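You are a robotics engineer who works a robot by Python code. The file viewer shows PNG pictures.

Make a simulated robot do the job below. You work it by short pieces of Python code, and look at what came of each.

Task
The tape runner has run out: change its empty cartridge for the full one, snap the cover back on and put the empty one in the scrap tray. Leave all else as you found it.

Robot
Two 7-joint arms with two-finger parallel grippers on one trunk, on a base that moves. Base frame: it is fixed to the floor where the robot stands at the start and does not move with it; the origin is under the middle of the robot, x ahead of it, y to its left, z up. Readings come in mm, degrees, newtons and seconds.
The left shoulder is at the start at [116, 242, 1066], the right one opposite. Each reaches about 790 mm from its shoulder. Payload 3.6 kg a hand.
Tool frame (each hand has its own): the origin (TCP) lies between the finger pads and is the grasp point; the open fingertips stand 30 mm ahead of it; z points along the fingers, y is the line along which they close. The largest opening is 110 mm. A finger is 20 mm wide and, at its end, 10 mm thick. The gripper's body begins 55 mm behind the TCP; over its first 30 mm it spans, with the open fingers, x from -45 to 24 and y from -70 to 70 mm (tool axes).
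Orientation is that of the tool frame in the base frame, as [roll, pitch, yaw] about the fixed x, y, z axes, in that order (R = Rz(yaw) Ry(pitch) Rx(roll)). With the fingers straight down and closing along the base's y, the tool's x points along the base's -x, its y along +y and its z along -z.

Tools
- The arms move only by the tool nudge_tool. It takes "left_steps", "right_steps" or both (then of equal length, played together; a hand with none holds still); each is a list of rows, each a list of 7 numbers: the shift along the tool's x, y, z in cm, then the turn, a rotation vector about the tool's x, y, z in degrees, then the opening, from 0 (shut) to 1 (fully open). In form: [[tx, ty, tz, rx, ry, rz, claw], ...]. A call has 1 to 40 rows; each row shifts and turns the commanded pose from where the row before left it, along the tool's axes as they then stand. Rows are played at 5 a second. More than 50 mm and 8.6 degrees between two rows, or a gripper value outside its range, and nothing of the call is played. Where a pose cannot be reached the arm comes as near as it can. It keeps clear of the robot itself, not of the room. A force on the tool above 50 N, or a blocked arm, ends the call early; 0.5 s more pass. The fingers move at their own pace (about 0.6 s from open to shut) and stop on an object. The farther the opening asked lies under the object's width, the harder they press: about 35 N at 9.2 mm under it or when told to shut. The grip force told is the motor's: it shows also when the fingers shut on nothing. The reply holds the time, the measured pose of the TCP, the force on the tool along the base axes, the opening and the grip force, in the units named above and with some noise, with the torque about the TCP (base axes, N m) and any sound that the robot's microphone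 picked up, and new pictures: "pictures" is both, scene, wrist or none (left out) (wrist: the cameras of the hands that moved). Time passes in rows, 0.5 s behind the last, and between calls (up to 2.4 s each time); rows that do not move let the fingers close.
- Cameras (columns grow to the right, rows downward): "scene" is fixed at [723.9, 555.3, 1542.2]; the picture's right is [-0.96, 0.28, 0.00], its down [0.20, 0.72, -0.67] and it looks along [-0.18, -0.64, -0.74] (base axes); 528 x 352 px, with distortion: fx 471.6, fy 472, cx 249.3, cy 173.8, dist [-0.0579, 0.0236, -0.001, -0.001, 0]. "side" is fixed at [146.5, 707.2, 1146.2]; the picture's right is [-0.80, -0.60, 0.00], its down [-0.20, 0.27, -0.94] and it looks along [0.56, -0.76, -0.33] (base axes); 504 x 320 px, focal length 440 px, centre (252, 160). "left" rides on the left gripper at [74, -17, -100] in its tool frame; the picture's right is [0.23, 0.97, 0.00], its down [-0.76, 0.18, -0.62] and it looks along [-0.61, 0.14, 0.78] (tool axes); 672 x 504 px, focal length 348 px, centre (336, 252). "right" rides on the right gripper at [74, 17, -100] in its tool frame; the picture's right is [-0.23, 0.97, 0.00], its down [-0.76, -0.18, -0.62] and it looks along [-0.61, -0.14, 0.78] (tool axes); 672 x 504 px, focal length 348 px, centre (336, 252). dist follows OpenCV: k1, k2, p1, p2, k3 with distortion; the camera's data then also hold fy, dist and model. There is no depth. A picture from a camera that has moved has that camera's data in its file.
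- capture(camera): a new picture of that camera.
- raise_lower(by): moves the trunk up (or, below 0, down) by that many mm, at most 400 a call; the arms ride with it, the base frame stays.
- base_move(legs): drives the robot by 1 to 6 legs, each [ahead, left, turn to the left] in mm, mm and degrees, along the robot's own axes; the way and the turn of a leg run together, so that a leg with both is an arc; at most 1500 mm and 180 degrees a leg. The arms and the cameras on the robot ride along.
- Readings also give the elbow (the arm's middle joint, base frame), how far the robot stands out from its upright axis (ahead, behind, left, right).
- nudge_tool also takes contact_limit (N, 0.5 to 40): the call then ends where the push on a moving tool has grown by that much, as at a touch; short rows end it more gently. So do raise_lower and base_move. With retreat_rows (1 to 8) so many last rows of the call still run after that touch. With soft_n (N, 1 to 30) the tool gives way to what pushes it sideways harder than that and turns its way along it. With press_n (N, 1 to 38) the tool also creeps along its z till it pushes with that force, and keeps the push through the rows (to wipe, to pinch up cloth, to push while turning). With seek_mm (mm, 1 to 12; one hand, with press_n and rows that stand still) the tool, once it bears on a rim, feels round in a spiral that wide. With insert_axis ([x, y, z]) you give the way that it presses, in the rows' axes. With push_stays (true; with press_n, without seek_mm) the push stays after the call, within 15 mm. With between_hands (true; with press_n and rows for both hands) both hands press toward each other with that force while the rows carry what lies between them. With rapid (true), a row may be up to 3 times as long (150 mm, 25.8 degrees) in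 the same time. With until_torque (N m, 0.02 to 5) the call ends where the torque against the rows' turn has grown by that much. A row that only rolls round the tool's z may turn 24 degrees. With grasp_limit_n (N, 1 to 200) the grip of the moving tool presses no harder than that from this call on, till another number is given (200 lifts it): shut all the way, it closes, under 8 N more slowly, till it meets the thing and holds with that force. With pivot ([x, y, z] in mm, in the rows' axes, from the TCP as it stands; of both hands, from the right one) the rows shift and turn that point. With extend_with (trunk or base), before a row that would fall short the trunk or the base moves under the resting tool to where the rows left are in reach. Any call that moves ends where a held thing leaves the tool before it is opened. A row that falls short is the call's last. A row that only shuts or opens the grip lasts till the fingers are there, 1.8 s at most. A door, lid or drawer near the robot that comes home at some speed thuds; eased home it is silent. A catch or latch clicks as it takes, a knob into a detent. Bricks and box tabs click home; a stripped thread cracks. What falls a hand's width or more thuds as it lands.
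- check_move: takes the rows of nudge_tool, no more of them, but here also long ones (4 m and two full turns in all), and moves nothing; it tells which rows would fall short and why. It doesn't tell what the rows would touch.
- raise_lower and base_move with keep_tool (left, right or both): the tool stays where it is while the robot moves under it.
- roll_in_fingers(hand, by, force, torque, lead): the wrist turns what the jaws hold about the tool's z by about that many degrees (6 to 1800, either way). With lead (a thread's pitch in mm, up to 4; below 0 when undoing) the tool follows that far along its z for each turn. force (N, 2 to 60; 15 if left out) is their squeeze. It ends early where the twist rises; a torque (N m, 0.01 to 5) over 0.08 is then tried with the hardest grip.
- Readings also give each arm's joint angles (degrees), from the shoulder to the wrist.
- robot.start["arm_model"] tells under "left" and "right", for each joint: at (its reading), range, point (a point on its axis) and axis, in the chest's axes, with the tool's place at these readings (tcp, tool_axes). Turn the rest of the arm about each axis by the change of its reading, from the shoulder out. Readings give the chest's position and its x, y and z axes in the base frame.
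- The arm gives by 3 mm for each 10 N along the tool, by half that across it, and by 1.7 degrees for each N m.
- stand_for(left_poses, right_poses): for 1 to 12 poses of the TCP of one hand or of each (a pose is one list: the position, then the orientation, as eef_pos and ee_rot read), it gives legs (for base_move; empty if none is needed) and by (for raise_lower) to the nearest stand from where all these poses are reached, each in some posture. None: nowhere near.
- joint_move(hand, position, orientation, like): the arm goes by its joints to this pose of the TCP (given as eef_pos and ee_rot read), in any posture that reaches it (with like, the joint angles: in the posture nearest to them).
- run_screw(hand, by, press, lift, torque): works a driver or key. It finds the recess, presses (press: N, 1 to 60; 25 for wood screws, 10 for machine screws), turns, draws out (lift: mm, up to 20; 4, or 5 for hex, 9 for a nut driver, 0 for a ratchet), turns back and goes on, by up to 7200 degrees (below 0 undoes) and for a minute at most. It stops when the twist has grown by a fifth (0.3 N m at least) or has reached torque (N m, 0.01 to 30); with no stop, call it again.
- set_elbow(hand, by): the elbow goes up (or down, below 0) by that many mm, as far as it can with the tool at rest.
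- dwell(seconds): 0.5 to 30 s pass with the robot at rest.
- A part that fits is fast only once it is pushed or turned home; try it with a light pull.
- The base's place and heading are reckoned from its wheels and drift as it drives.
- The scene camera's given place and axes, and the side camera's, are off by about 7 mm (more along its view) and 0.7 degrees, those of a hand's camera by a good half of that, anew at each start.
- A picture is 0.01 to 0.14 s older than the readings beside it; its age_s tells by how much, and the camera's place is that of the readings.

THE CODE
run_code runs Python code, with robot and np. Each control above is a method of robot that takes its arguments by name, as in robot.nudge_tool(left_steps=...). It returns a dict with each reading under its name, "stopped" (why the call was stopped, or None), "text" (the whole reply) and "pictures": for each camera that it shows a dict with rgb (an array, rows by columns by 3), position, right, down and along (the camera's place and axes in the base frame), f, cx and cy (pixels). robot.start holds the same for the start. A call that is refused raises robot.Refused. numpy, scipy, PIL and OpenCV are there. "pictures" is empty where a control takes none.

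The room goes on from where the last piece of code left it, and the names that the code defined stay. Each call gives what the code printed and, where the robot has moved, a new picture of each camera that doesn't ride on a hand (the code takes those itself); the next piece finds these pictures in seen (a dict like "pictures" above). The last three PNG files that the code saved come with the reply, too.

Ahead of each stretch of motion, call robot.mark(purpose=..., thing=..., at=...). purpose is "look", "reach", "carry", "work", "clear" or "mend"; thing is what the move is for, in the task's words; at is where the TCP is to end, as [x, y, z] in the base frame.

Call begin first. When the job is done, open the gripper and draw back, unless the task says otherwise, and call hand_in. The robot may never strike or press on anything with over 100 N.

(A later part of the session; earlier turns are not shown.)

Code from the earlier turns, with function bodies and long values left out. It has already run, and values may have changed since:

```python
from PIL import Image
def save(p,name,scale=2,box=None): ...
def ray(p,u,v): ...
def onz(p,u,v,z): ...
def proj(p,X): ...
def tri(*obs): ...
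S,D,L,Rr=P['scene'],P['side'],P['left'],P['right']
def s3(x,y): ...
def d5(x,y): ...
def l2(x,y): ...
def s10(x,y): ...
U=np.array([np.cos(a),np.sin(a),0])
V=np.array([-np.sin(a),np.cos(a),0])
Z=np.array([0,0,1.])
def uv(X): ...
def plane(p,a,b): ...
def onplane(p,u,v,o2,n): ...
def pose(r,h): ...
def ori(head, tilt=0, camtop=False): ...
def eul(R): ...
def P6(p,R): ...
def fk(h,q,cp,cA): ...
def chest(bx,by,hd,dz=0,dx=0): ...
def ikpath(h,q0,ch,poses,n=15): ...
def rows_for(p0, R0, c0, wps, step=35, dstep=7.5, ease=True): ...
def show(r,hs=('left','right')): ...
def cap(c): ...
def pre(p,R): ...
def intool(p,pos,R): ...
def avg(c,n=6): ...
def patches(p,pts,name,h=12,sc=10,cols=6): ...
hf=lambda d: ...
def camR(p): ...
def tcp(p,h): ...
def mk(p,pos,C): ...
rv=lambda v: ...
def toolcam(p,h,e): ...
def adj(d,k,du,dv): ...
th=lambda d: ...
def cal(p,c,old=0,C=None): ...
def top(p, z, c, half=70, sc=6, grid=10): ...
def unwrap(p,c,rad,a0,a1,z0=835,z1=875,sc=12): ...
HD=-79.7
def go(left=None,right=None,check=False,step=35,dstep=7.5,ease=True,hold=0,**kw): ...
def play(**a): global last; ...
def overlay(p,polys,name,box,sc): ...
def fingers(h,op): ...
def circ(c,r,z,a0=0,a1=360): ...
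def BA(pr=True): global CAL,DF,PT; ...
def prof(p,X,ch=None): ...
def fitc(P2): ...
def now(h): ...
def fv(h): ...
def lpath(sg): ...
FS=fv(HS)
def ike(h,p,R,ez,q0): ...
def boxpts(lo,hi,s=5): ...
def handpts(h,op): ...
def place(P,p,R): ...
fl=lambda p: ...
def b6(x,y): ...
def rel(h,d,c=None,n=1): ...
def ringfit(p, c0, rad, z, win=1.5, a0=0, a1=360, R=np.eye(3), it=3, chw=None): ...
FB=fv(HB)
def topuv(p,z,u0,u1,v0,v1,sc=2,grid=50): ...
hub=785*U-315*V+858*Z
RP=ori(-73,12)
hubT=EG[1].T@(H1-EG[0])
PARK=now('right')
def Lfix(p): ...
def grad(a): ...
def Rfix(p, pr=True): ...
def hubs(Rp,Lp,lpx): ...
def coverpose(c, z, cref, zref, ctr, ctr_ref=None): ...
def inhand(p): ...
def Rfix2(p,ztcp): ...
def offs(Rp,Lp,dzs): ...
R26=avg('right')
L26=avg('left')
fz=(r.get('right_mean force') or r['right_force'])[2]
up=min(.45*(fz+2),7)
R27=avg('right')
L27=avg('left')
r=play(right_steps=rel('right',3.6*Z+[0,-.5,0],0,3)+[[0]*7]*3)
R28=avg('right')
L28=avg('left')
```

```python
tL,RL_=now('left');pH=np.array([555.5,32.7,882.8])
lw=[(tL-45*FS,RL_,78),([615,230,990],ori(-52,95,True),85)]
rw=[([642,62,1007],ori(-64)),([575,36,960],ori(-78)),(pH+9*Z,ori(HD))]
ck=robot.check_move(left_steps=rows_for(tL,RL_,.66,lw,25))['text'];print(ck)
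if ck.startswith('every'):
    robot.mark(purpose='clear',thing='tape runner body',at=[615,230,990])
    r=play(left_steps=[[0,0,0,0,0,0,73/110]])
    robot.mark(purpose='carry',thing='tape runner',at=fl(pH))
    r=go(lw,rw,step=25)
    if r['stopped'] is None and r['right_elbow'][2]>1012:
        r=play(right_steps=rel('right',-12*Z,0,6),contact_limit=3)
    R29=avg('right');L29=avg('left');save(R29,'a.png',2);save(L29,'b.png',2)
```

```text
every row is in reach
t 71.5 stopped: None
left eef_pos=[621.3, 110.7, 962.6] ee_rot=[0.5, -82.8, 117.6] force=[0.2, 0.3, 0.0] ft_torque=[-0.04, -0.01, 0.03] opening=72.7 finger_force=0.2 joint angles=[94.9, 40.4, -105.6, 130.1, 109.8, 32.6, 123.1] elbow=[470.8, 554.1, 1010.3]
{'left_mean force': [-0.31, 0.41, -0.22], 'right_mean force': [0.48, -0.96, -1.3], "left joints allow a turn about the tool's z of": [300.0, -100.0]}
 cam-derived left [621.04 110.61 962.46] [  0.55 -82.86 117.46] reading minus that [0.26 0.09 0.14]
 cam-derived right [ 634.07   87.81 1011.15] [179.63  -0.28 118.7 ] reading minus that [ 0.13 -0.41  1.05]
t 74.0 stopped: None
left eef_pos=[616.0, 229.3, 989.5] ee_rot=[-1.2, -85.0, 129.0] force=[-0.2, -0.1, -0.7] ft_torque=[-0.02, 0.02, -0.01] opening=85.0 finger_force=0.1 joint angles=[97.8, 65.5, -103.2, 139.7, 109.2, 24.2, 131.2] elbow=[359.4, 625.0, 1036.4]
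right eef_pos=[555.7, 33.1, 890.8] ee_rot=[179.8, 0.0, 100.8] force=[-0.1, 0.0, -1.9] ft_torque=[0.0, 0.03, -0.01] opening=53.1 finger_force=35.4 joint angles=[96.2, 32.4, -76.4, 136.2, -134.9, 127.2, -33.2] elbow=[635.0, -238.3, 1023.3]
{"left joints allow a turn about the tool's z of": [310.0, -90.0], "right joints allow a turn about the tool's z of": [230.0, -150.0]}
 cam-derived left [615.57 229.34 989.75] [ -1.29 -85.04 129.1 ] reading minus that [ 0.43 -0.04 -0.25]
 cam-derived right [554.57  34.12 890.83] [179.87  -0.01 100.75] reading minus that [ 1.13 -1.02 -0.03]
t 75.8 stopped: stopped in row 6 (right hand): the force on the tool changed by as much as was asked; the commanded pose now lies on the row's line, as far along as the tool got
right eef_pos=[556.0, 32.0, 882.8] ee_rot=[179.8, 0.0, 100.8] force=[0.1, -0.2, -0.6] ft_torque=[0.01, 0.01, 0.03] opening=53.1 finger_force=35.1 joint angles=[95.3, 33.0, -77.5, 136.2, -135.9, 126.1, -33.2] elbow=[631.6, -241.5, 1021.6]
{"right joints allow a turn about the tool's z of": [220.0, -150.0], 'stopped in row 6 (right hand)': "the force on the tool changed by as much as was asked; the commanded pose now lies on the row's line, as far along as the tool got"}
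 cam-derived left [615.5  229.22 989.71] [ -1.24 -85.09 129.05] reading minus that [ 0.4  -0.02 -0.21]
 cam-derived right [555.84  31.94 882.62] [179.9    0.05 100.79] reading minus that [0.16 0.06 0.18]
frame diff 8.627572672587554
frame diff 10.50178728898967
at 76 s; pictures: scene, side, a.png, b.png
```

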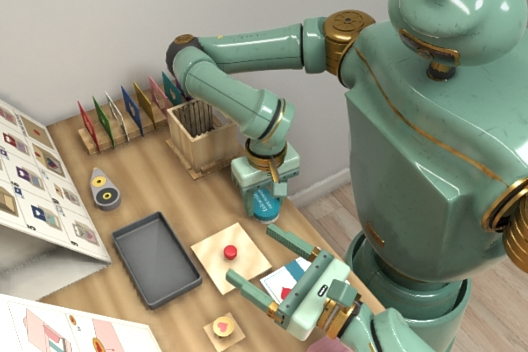

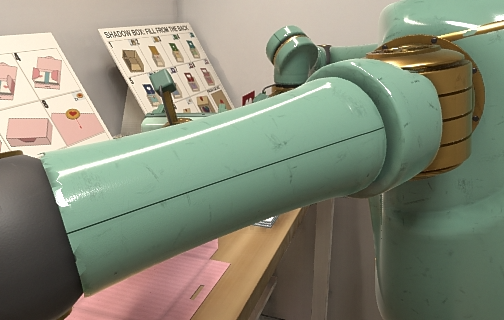

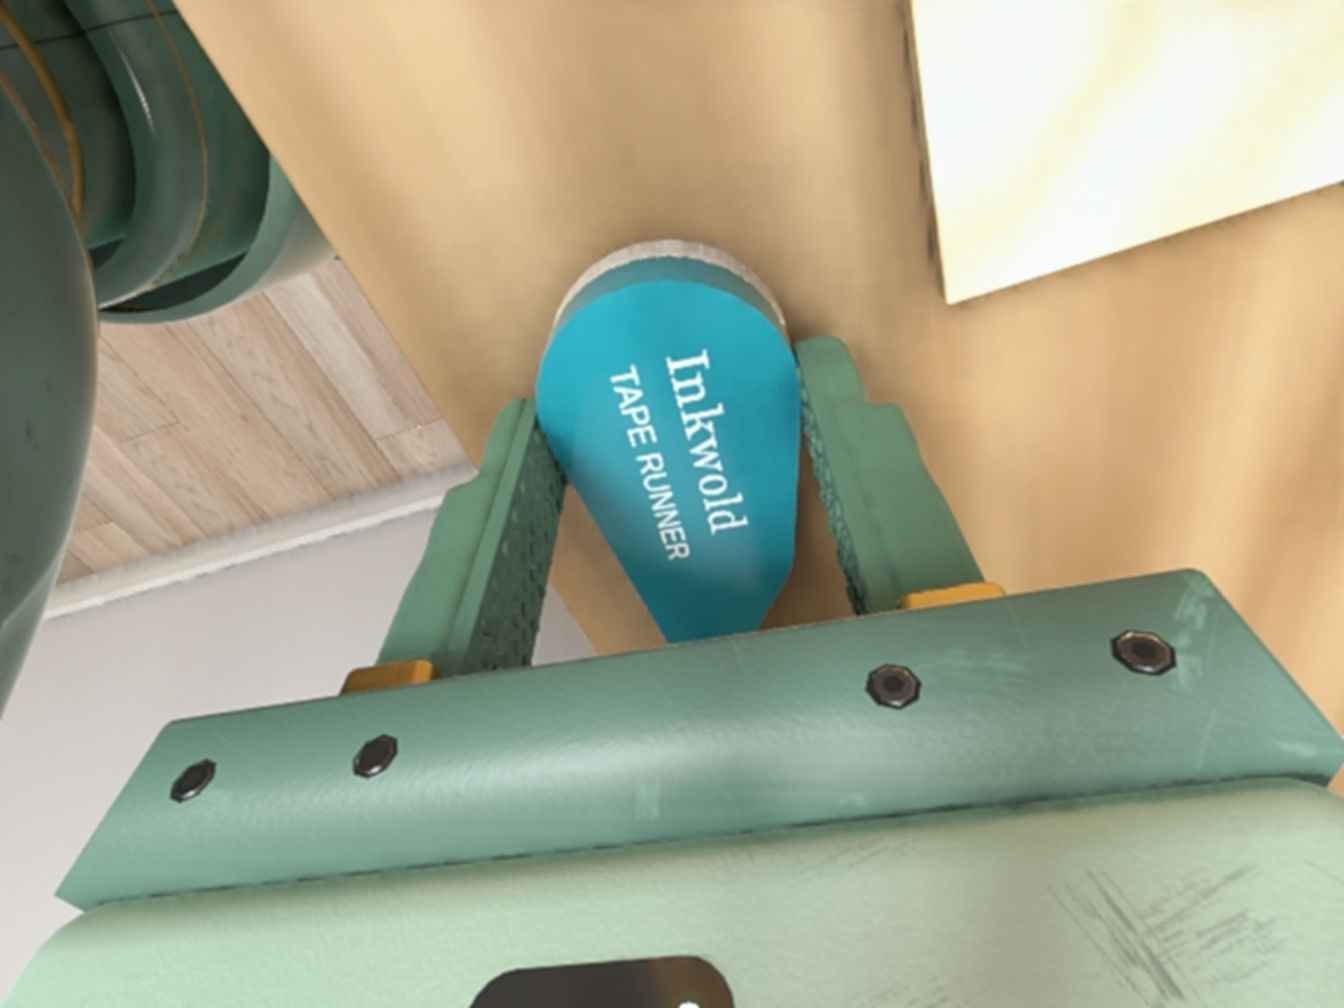

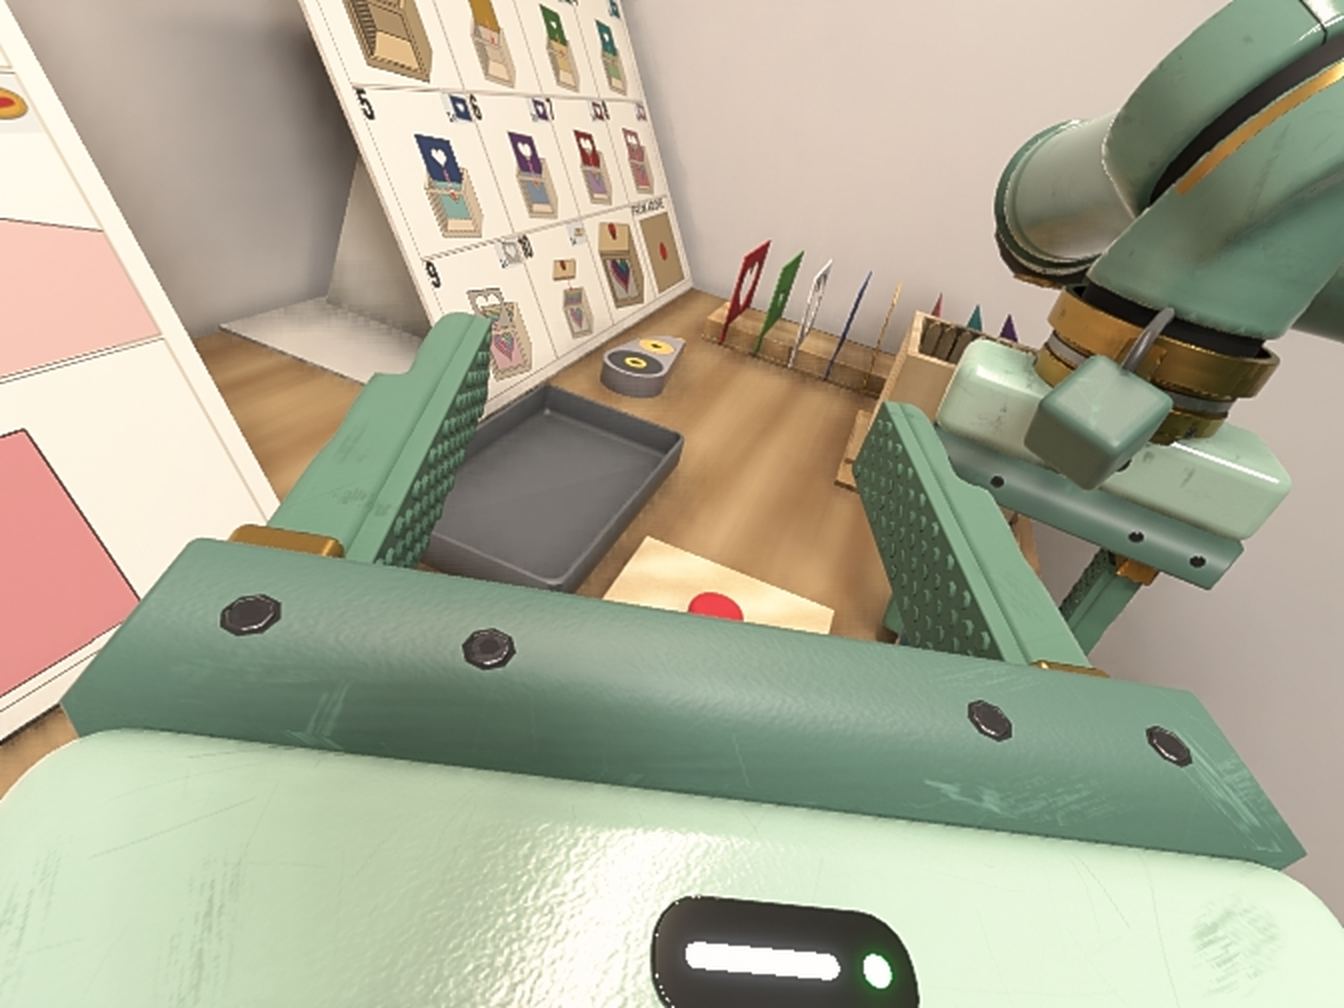

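```python
c=cal(R26,'right');T=[uv(onz(c,x/2,y/2,862)) for x,y in [(906,240),(1168,280),(1080,66),(1010,500)]];print(T)
uT=(T[0][0]+T[1][0])/2;vT=(T[2][1]+T[3][1])/2;print(uT,vT)
robot.mark(purpose='clear',thing='tape runner',at=[556,32,920])
r=play(right_steps=[[0,0,0,0,0,0,68/110]])
pK=PARK[0]
robot.mark(purpose='reach',thing='empty cartridge',at=fl(pK))
r=go(right=[([556,32,922],ori(HD)),([690,10,945],ori(-76,6)),(pK+45*Z-5*U,RP,60),(pK+12*Z,RP,60)],step=33)
R30=avg('right');c=cal(R30,'right');f=ringfit(c,hub,7.8,858.3,2.5);print(f,pK+RP@hubT);save(R30,'a.png',2)
if r['stopped'] is None and np.linalg.norm((f[0]-pK-RP@hubT)[:2])<3:
    r=go(right=[(f[0]-RP@[1.15,0,22.3],RP,58)],step=8)
    r=play(right_steps=[[0]*7],grasp_limit_n=30)
    if 45<r['right_opening']<50:
        pT=uT*U+(vT+30)*V+860.5*Z-RP@[1.15,0,22.3]
        robot.mark(purpose='carry',thing='empty cartridge',at=fl(pT))
        r=go(right=[(pK+50*Z,RP),(pT+55*Z,RP),(pT+22*Z,RP)],step=28)
        R31=avg('right');save(R31,'b.png',2)
        c=cal(R31,'right');topuv(c,862,690,830,-240,-40,5,10).save('c.png');print(uv(now('right')[0]))
```

```text
[array([ 713.05, -103.91,  862.  ]), array([ 809.93, -120.38,  862.  ]), array([755.65, -53.63, 862.  ]), array([ 781.52, -220.56,  862.  ])]
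761.485925511183 -137.09491004575068
t 76.3 stopped: None
right eef_pos=[555.5, 31.2, 882.0] ee_rot=[179.9, 0.0, 100.8] force=[0.1, 0.4, 0.0] ft_torque=[0.01, 0.0, 0.02] opening=68.3 finger_force=0.0 joint angles=[95.2, 33.1, -77.5, 136.4, -136.0, 126.1, -33.1] elbow=[632.9, -241.7, 1018.6]
{'left_mean force': [-0.04, -0.05, -0.06], 'right_mean force': [-0.08, 0.28, -0.42], "right joints allow a turn about the tool's z of": [220.0, -150.0]}
 cam-derived left [615.56 229.28 989.71] [ -1.25 -85.09 129.06] reading minus that [ 0.44  0.02 -0.21]
 cam-derived right [556.43  32.   881.94] [179.94  -0.   100.78] reading minus that [-0.93 -0.8   0.06]
t 79.6 stopped: None
right eef_pos=[840.9, -68.6, 894.3] ee_rot=[-180.0, 12.1, 106.6] force=[0.2, 0.5, -0.9] ft_torque=[0.02, 0.03, 0.0] opening=60.1 finger_force=0.0 joint angles=[111.6, 34.0, -96.4, 78.1, -133.3, 116.8, -92.3] elbow=[634.8, -247.1, 1088.8]
{"right joints allow a turn about the tool's z of": [280.0, -80.0]}
 cam-derived left [615.56 229.23 989.8 ] [ -1.37 -85.14 129.18] reading minus that [ 0.44 -0.03 -0.2 ]
 cam-derived right [841.11 -67.9  894.21] [-179.95   12.03  106.61] reading minus that [-0.21 -0.7   0.09]
frame diff 2.042682350718065
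(array([844.47, -69.07, 858.3 ]), np.float64(5.92), 0.4) [843.25 -70.23 858.54]
t 80.8 stopped: None
right eef_pos=[843.4, -66.1, 879.3] ee_rot=[-179.9, 11.9, 107.1] force=[0.3, 0.1, 0.3] ft_torque=[0.0, -0.02, -0.01] opening=60.1 finger_force=0.2 joint angles=[109.9, 33.4, -96.4, 77.1, -133.5, 115.0, -91.9] elbow=[635.8, -242.8, 1080.4]
{"right joints allow a turn about the tool's z of": [280.0, -90.0]}
 cam-derived left [615.66 229.13 989.75] [ -1.28 -85.14 129.14] reading minus that [ 0.44 -0.03 -0.25]
 cam-derived right [843.58 -64.77 879.57] [-179.93   11.94  107.07] reading minus that [-0.18 -1.33 -0.27]
t 81.8 stopped: None
right eef_pos=[842.9, -66.2, 880.5] ee_rot=[179.7, 12.2, 107.1] force=[0.1, 0.9, 1.7] ft_torque=[-0.01, -0.03, 0.03] opening=47.6 finger_force=28.1 joint angles=[109.9, 33.4, -96.5, 77.6, -133.7, 115.0, -91.5] elbow=[633.6, -243.1, 1082.4]
{'left_mean force': [0.1, 0.32, -0.02], 'right_mean force': [0.16, -0.1, 0.76], "right joints allow a turn about the tool's z of": [280.0, -90.0]}
 cam-derived left [615.56 229.23 989.71] [ -1.21 -85.04 129.07] reading minus that [ 0.44 -0.03 -0.21]
 cam-derived right [842.77 -66.01 880.31] [179.79  12.22 107.07] reading minus that [ 0.13 -0.19  0.19]
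t 84.7 stopped: None
right eef_pos=[758.9, 121.8, 904.8] ee_rot=[-179.8, 11.9, 107.1] force=[0.4, -0.1, 0.0] ft_torque=[0.02, -0.01, 0.08] opening=47.6 finger_force=28.1 joint angles=[110.6, 9.4, -91.9, 75.7, -135.0, 125.0, -75.2] elbow=[650.8, -113.9, 1087.4]
{"right joints allow a turn about the tool's z of": [260.0, -100.0]}
 cam-derived left [615.65 229.23 989.7 ] [ -1.2  -85.04 129.06] reading minus that [ 0.45 -0.03 -0.2 ]
 cam-derived right [759.07 122.87 904.67] [-179.79   11.92  107.09] reading minus that [-0.17 -1.07  0.13]
frame diff 0.8594242094986143
[ 761.82 -104.43  904.67]
at 85 s; pictures: scene, side, a.png, b.png, c.png
```

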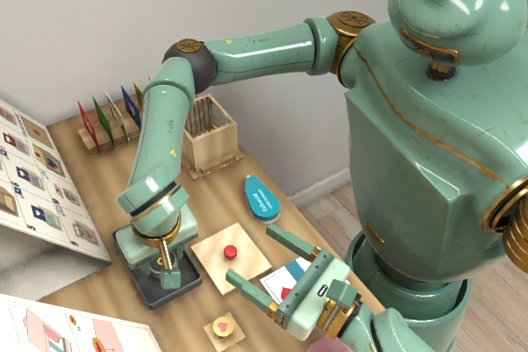

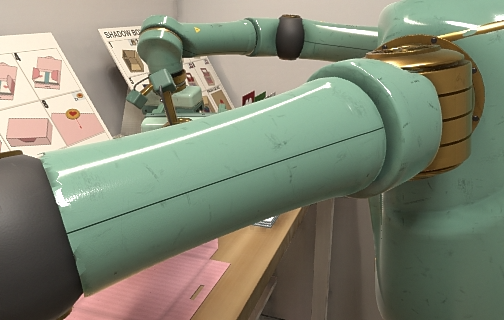

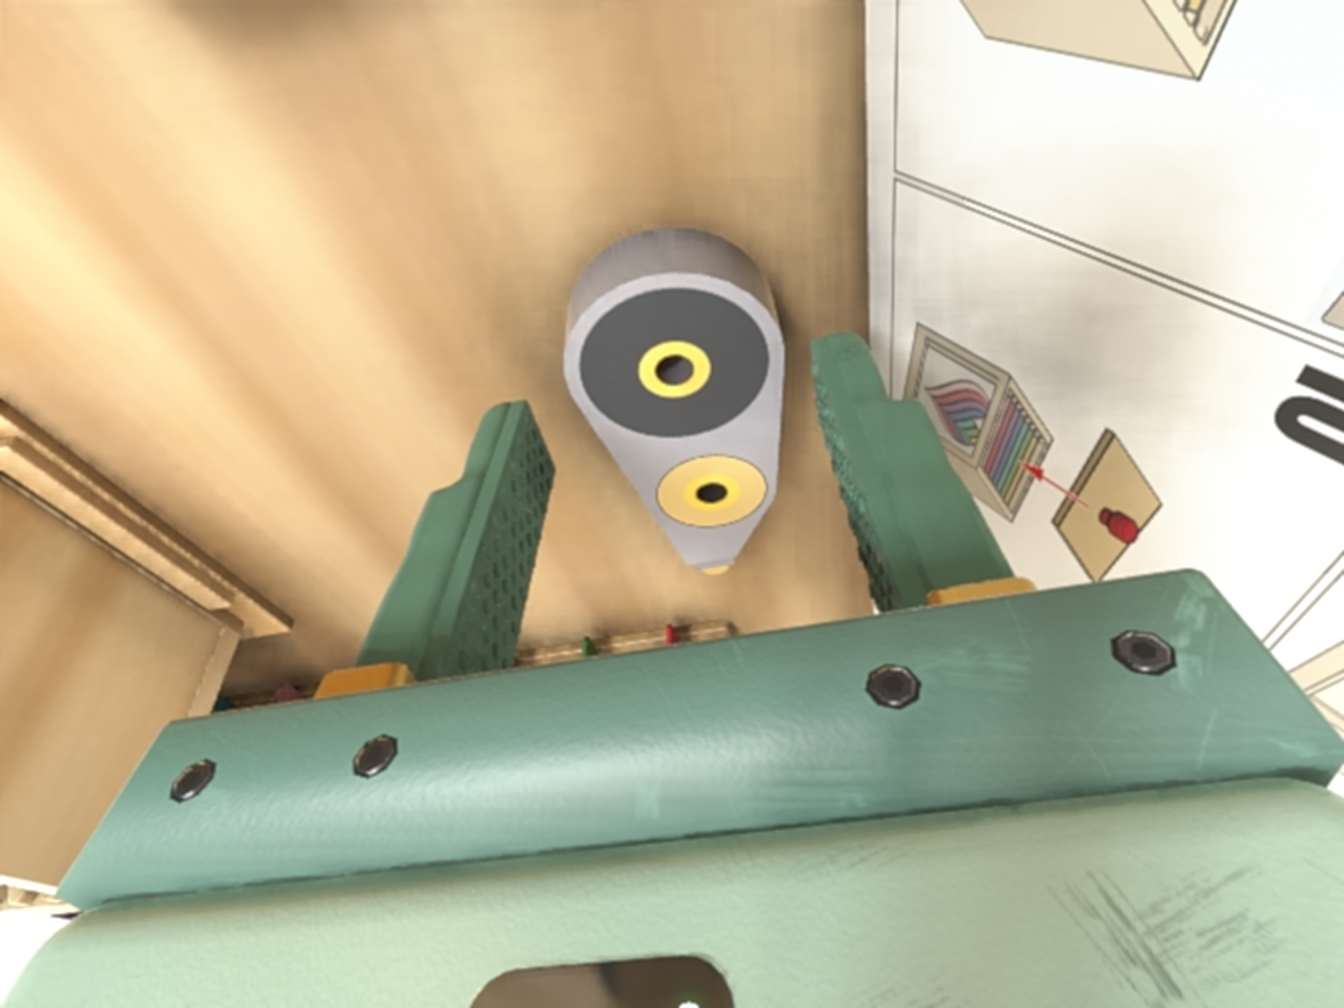

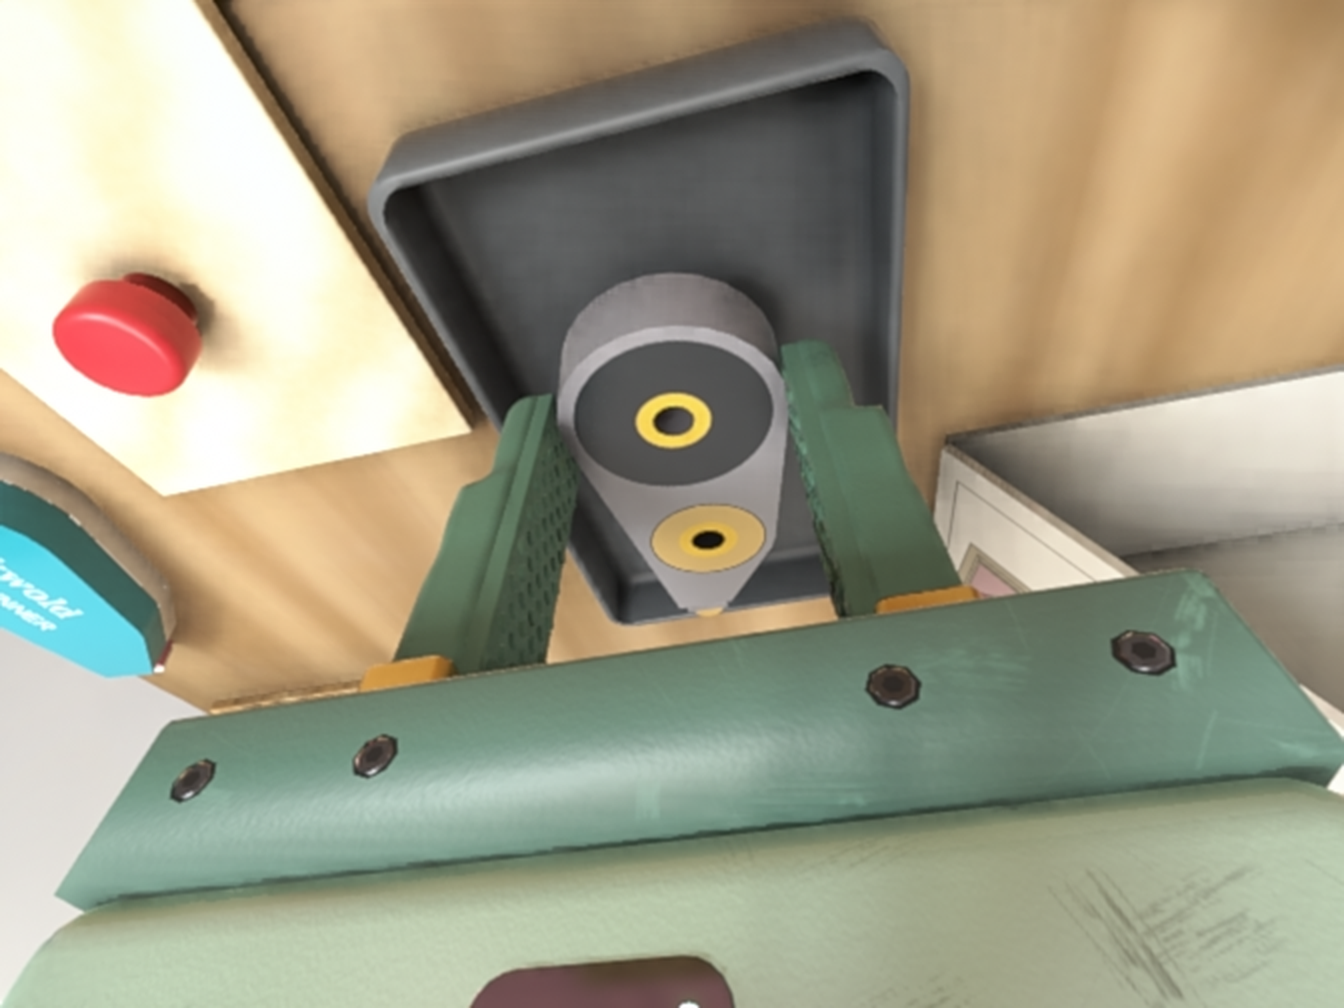

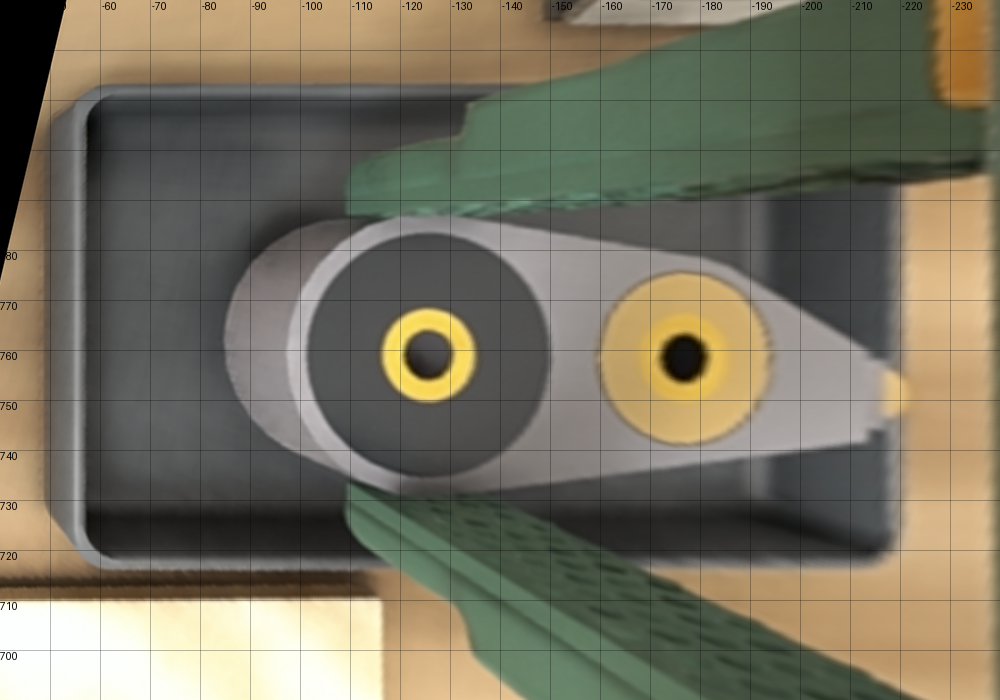

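```python
r=play(right_steps=rel('right',-16*Z+2*U,0,4)+rel('right',-10*Z,0,5),contact_limit=3)
if r['right_eef_pos'][2]<886:
    t,R_=now('right')
    robot.mark(purpose='clear',thing='empty cartridge',at=[660,40,1060])
    r=play(right_steps=[[0,0,0,0,0,0,58/110]])
    r=go(right=[(t+45*Z,RP,58),([715,70,1010],ori(-73,6),90),([660,40,1060],ori(-73,0),110)],step=33)
R32=avg('right');L32=avg('left');S3=avg('scene');save(R32,'a.png',2);save(L32,'b.png',2)
Image.fromarray(np.concatenate([S['rgb'][50:,:380],S3['rgb'][50:,:380]],1)).resize((1520,604),Image.LANCZOS).save('c.png')
```

```text
t 86.9 stopped: stopped in row 8 (right hand): the force on the tool changed by as much as was asked; the commanded pose now lies on the row's line, as far along as the tool got
right eef_pos=[761.2, 123.8, 884.5] ee_rot=[-179.8, 11.9, 107.1] force=[0.6, 1.0, -0.3] ft_torque=[-0.02, 0.02, 0.02] opening=47.6 finger_force=27.8 joint angles=[108.4, 9.2, -92.5, 75.3, -135.5, 122.7, -74.0] elbow=[649.8, -111.6, 1075.1]
{"right joints allow a turn about the tool's z of": [260.0, -100.0], 'stopped in row 8 (right hand)': "the force on the tool changed by as much as was asked; the commanded pose now lies on the row's line, as far along as the tool got"}
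 cam-derived left [615.5  229.22 989.71] [ -1.19 -85.04 129.04] reading minus that [ 0.4  -0.02 -0.21]
 cam-derived right [760.96 123.84 884.44] [-179.78   11.87  107.08] reading minus that [ 0.24 -0.04  0.06]
t 87.4 stopped: None
right eef_pos=[762.1, 123.5, 884.1] ee_rot=[-179.7, 11.9, 107.1] force=[-0.3, 0.6, 0.2] ft_torque=[0.01, 0.0, 0.04] opening=57.9 finger_force=0.0 joint angles=[108.3, 9.1, -92.5, 75.2, -135.5, 122.7, -74.0] elbow=[649.8, -111.6, 1075.1]
{'left_mean force': [-0.05, 0.1, 0.22], 'right_mean force': [-0.29, -0.05, 0.02], "right joints allow a turn about the tool's z of": [260.0, -100.0]}
 cam-derived left [615.66 229.33 989.71] [ -1.19 -85.04 129.05] reading minus that [ 0.44 -0.03 -0.21]
 cam-derived right [761.32 124.1  883.98] [-179.7    11.92  107.08] reading minus that [ 0.78 -0.6   0.12]
t 90.0 stopped: None
right eef_pos=[657.6, 40.1, 1059.4] ee_rot=[179.7, 0.1, 107.1] force=[0.0, 0.1, 0.1] ft_torque=[-0.04, 0.0, -0.01] opening=108.4 finger_force=0.1 joint angles=[122.8, 30.8, -75.7, 105.4, -121.3, 137.2, -69.3] elbow=[628.9, -231.9, 1154.6]
{"right joints allow a turn about the tool's z of": [260.0, -110.0]}
 cam-derived left [615.65 229.42 989.61] [ -0.97 -85.09 128.88] reading minus that [ 0.45 -0.02 -0.21]
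 cam-derived right [ 658.23   40.51 1058.6 ] [179.69   0.09 107.05] reading minus that [-0.63 -0.41  0.8 ]
frame diff 0.8093122086797682
frame diff 9.710309586797681
frame diff 0.8083857036271809
at 90 s; pictures: scene, side, a.png, b.png, c.png
```

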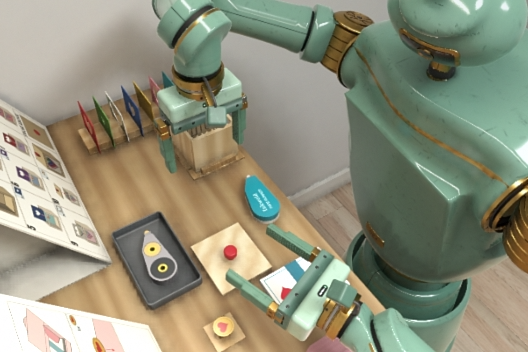

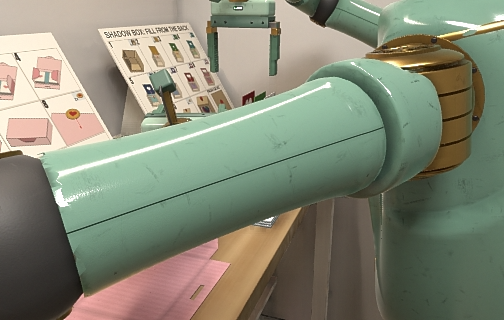

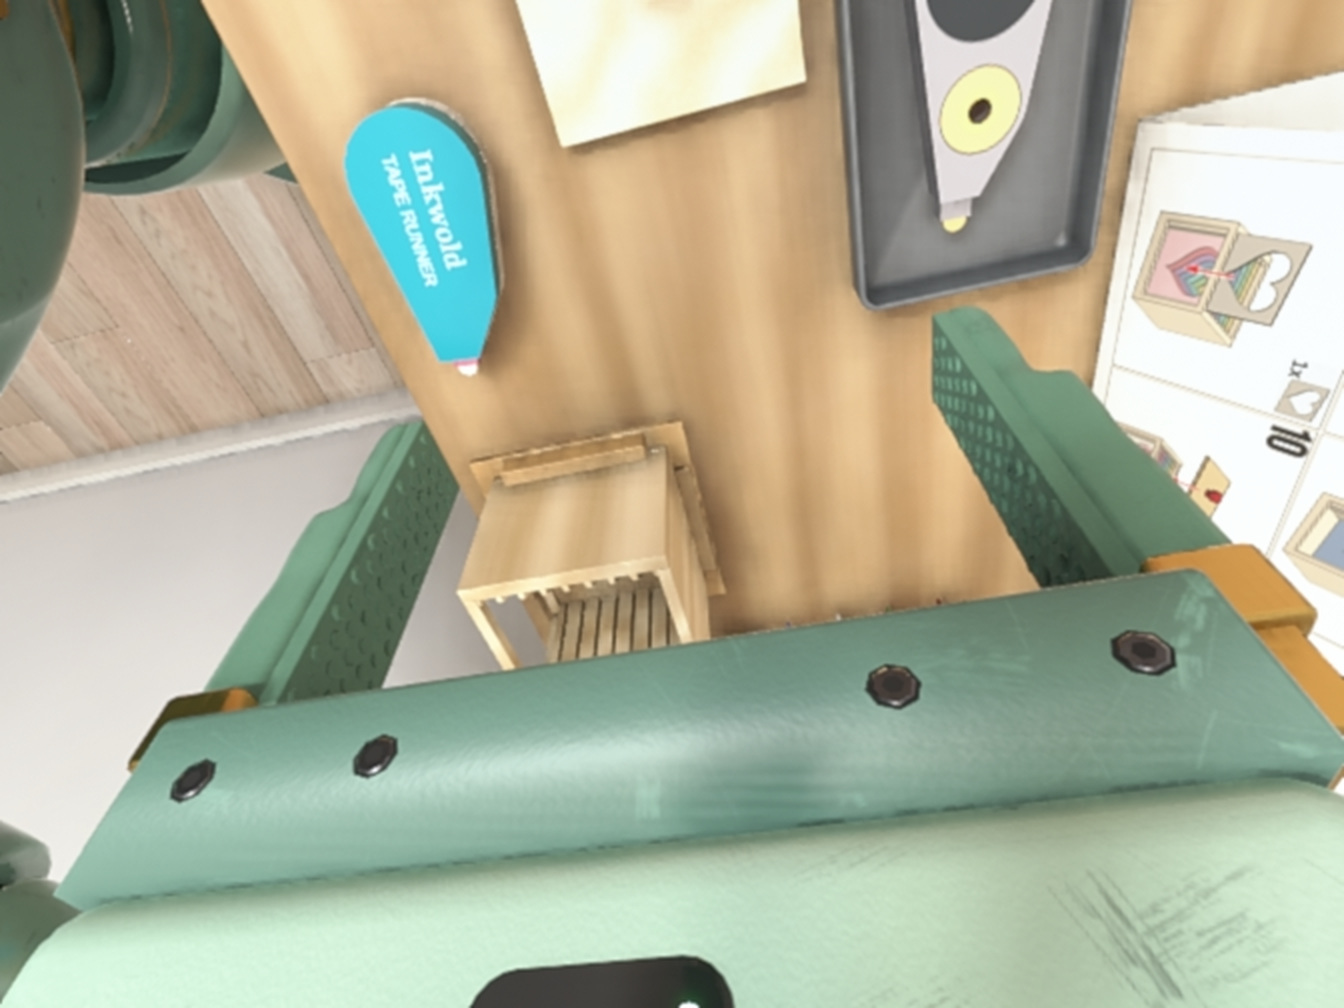

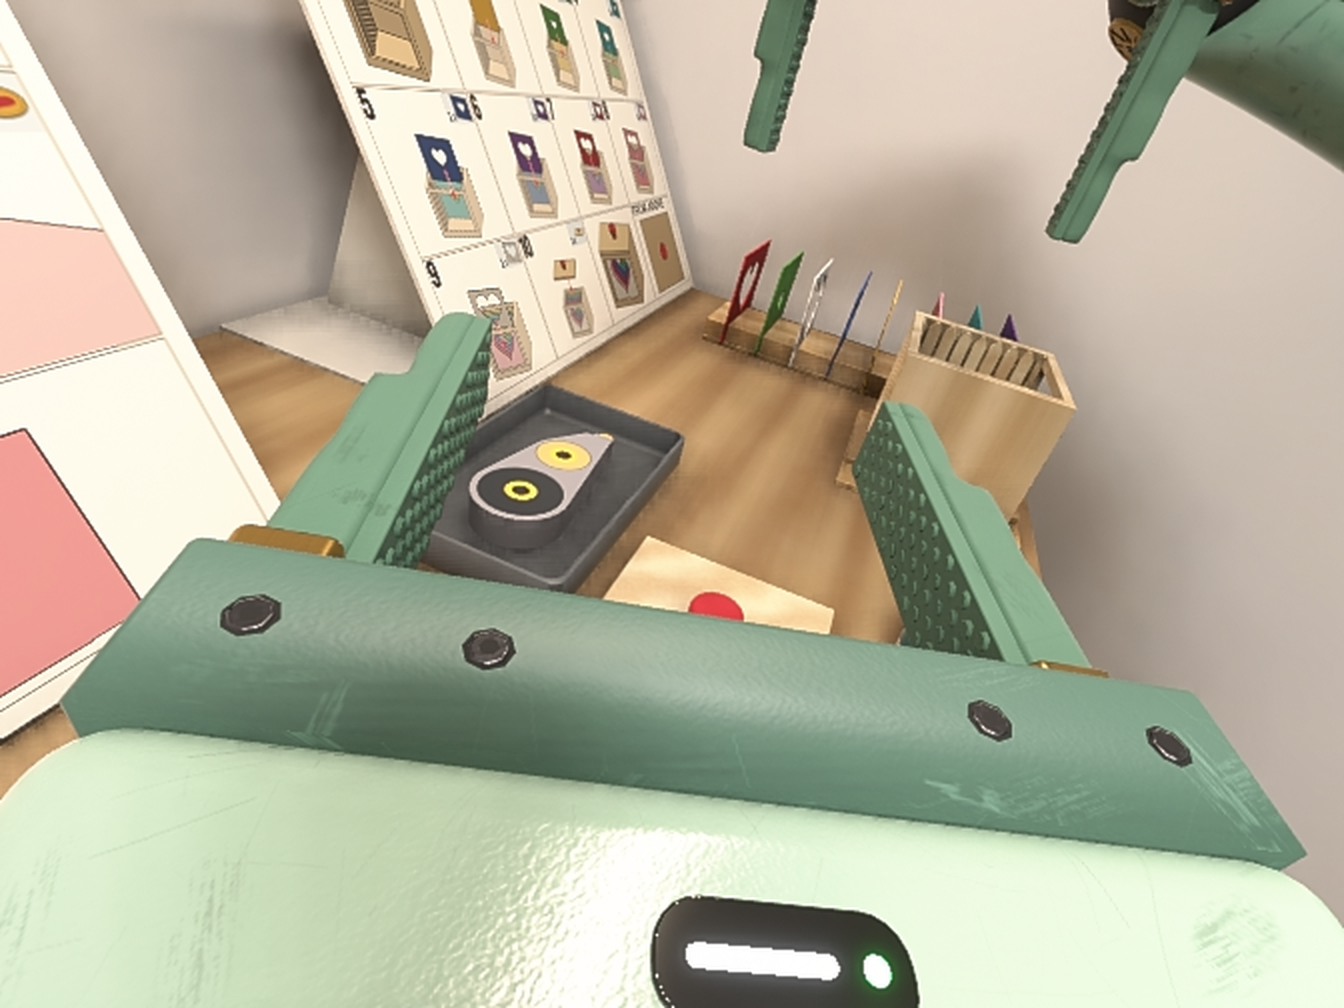

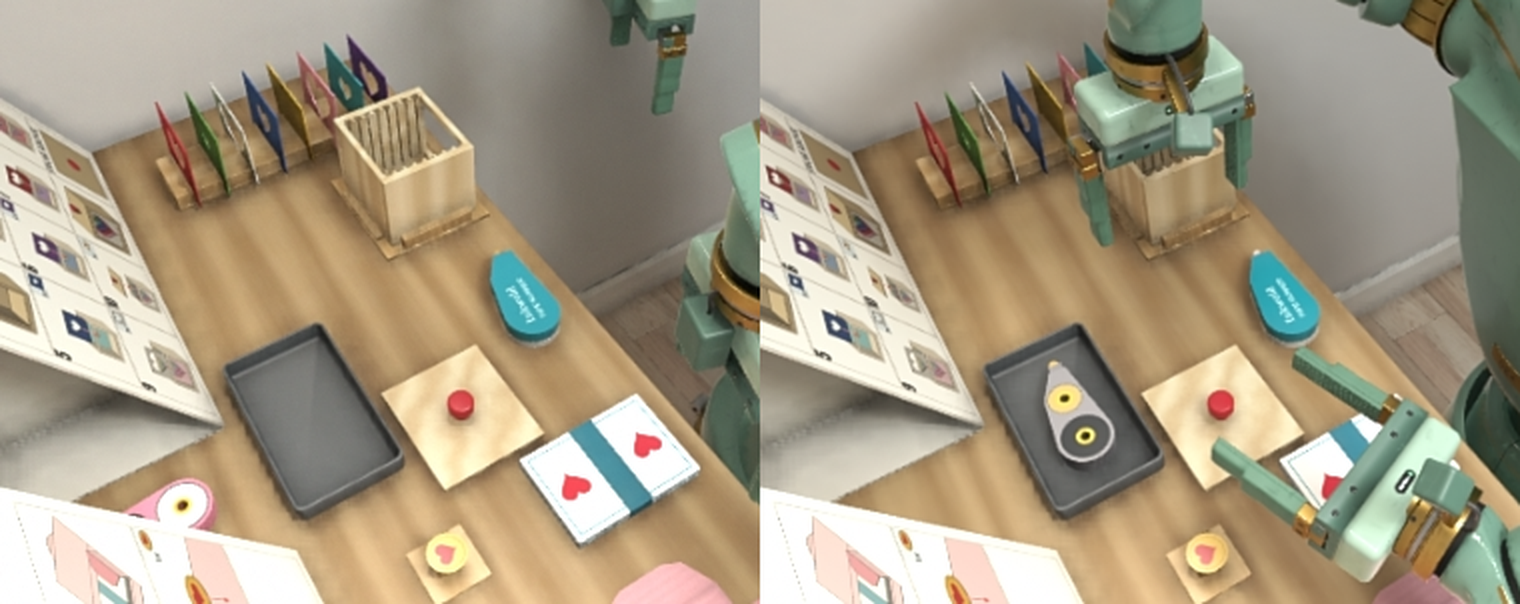

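Request:
hand_in()

```text
Handed in.
```

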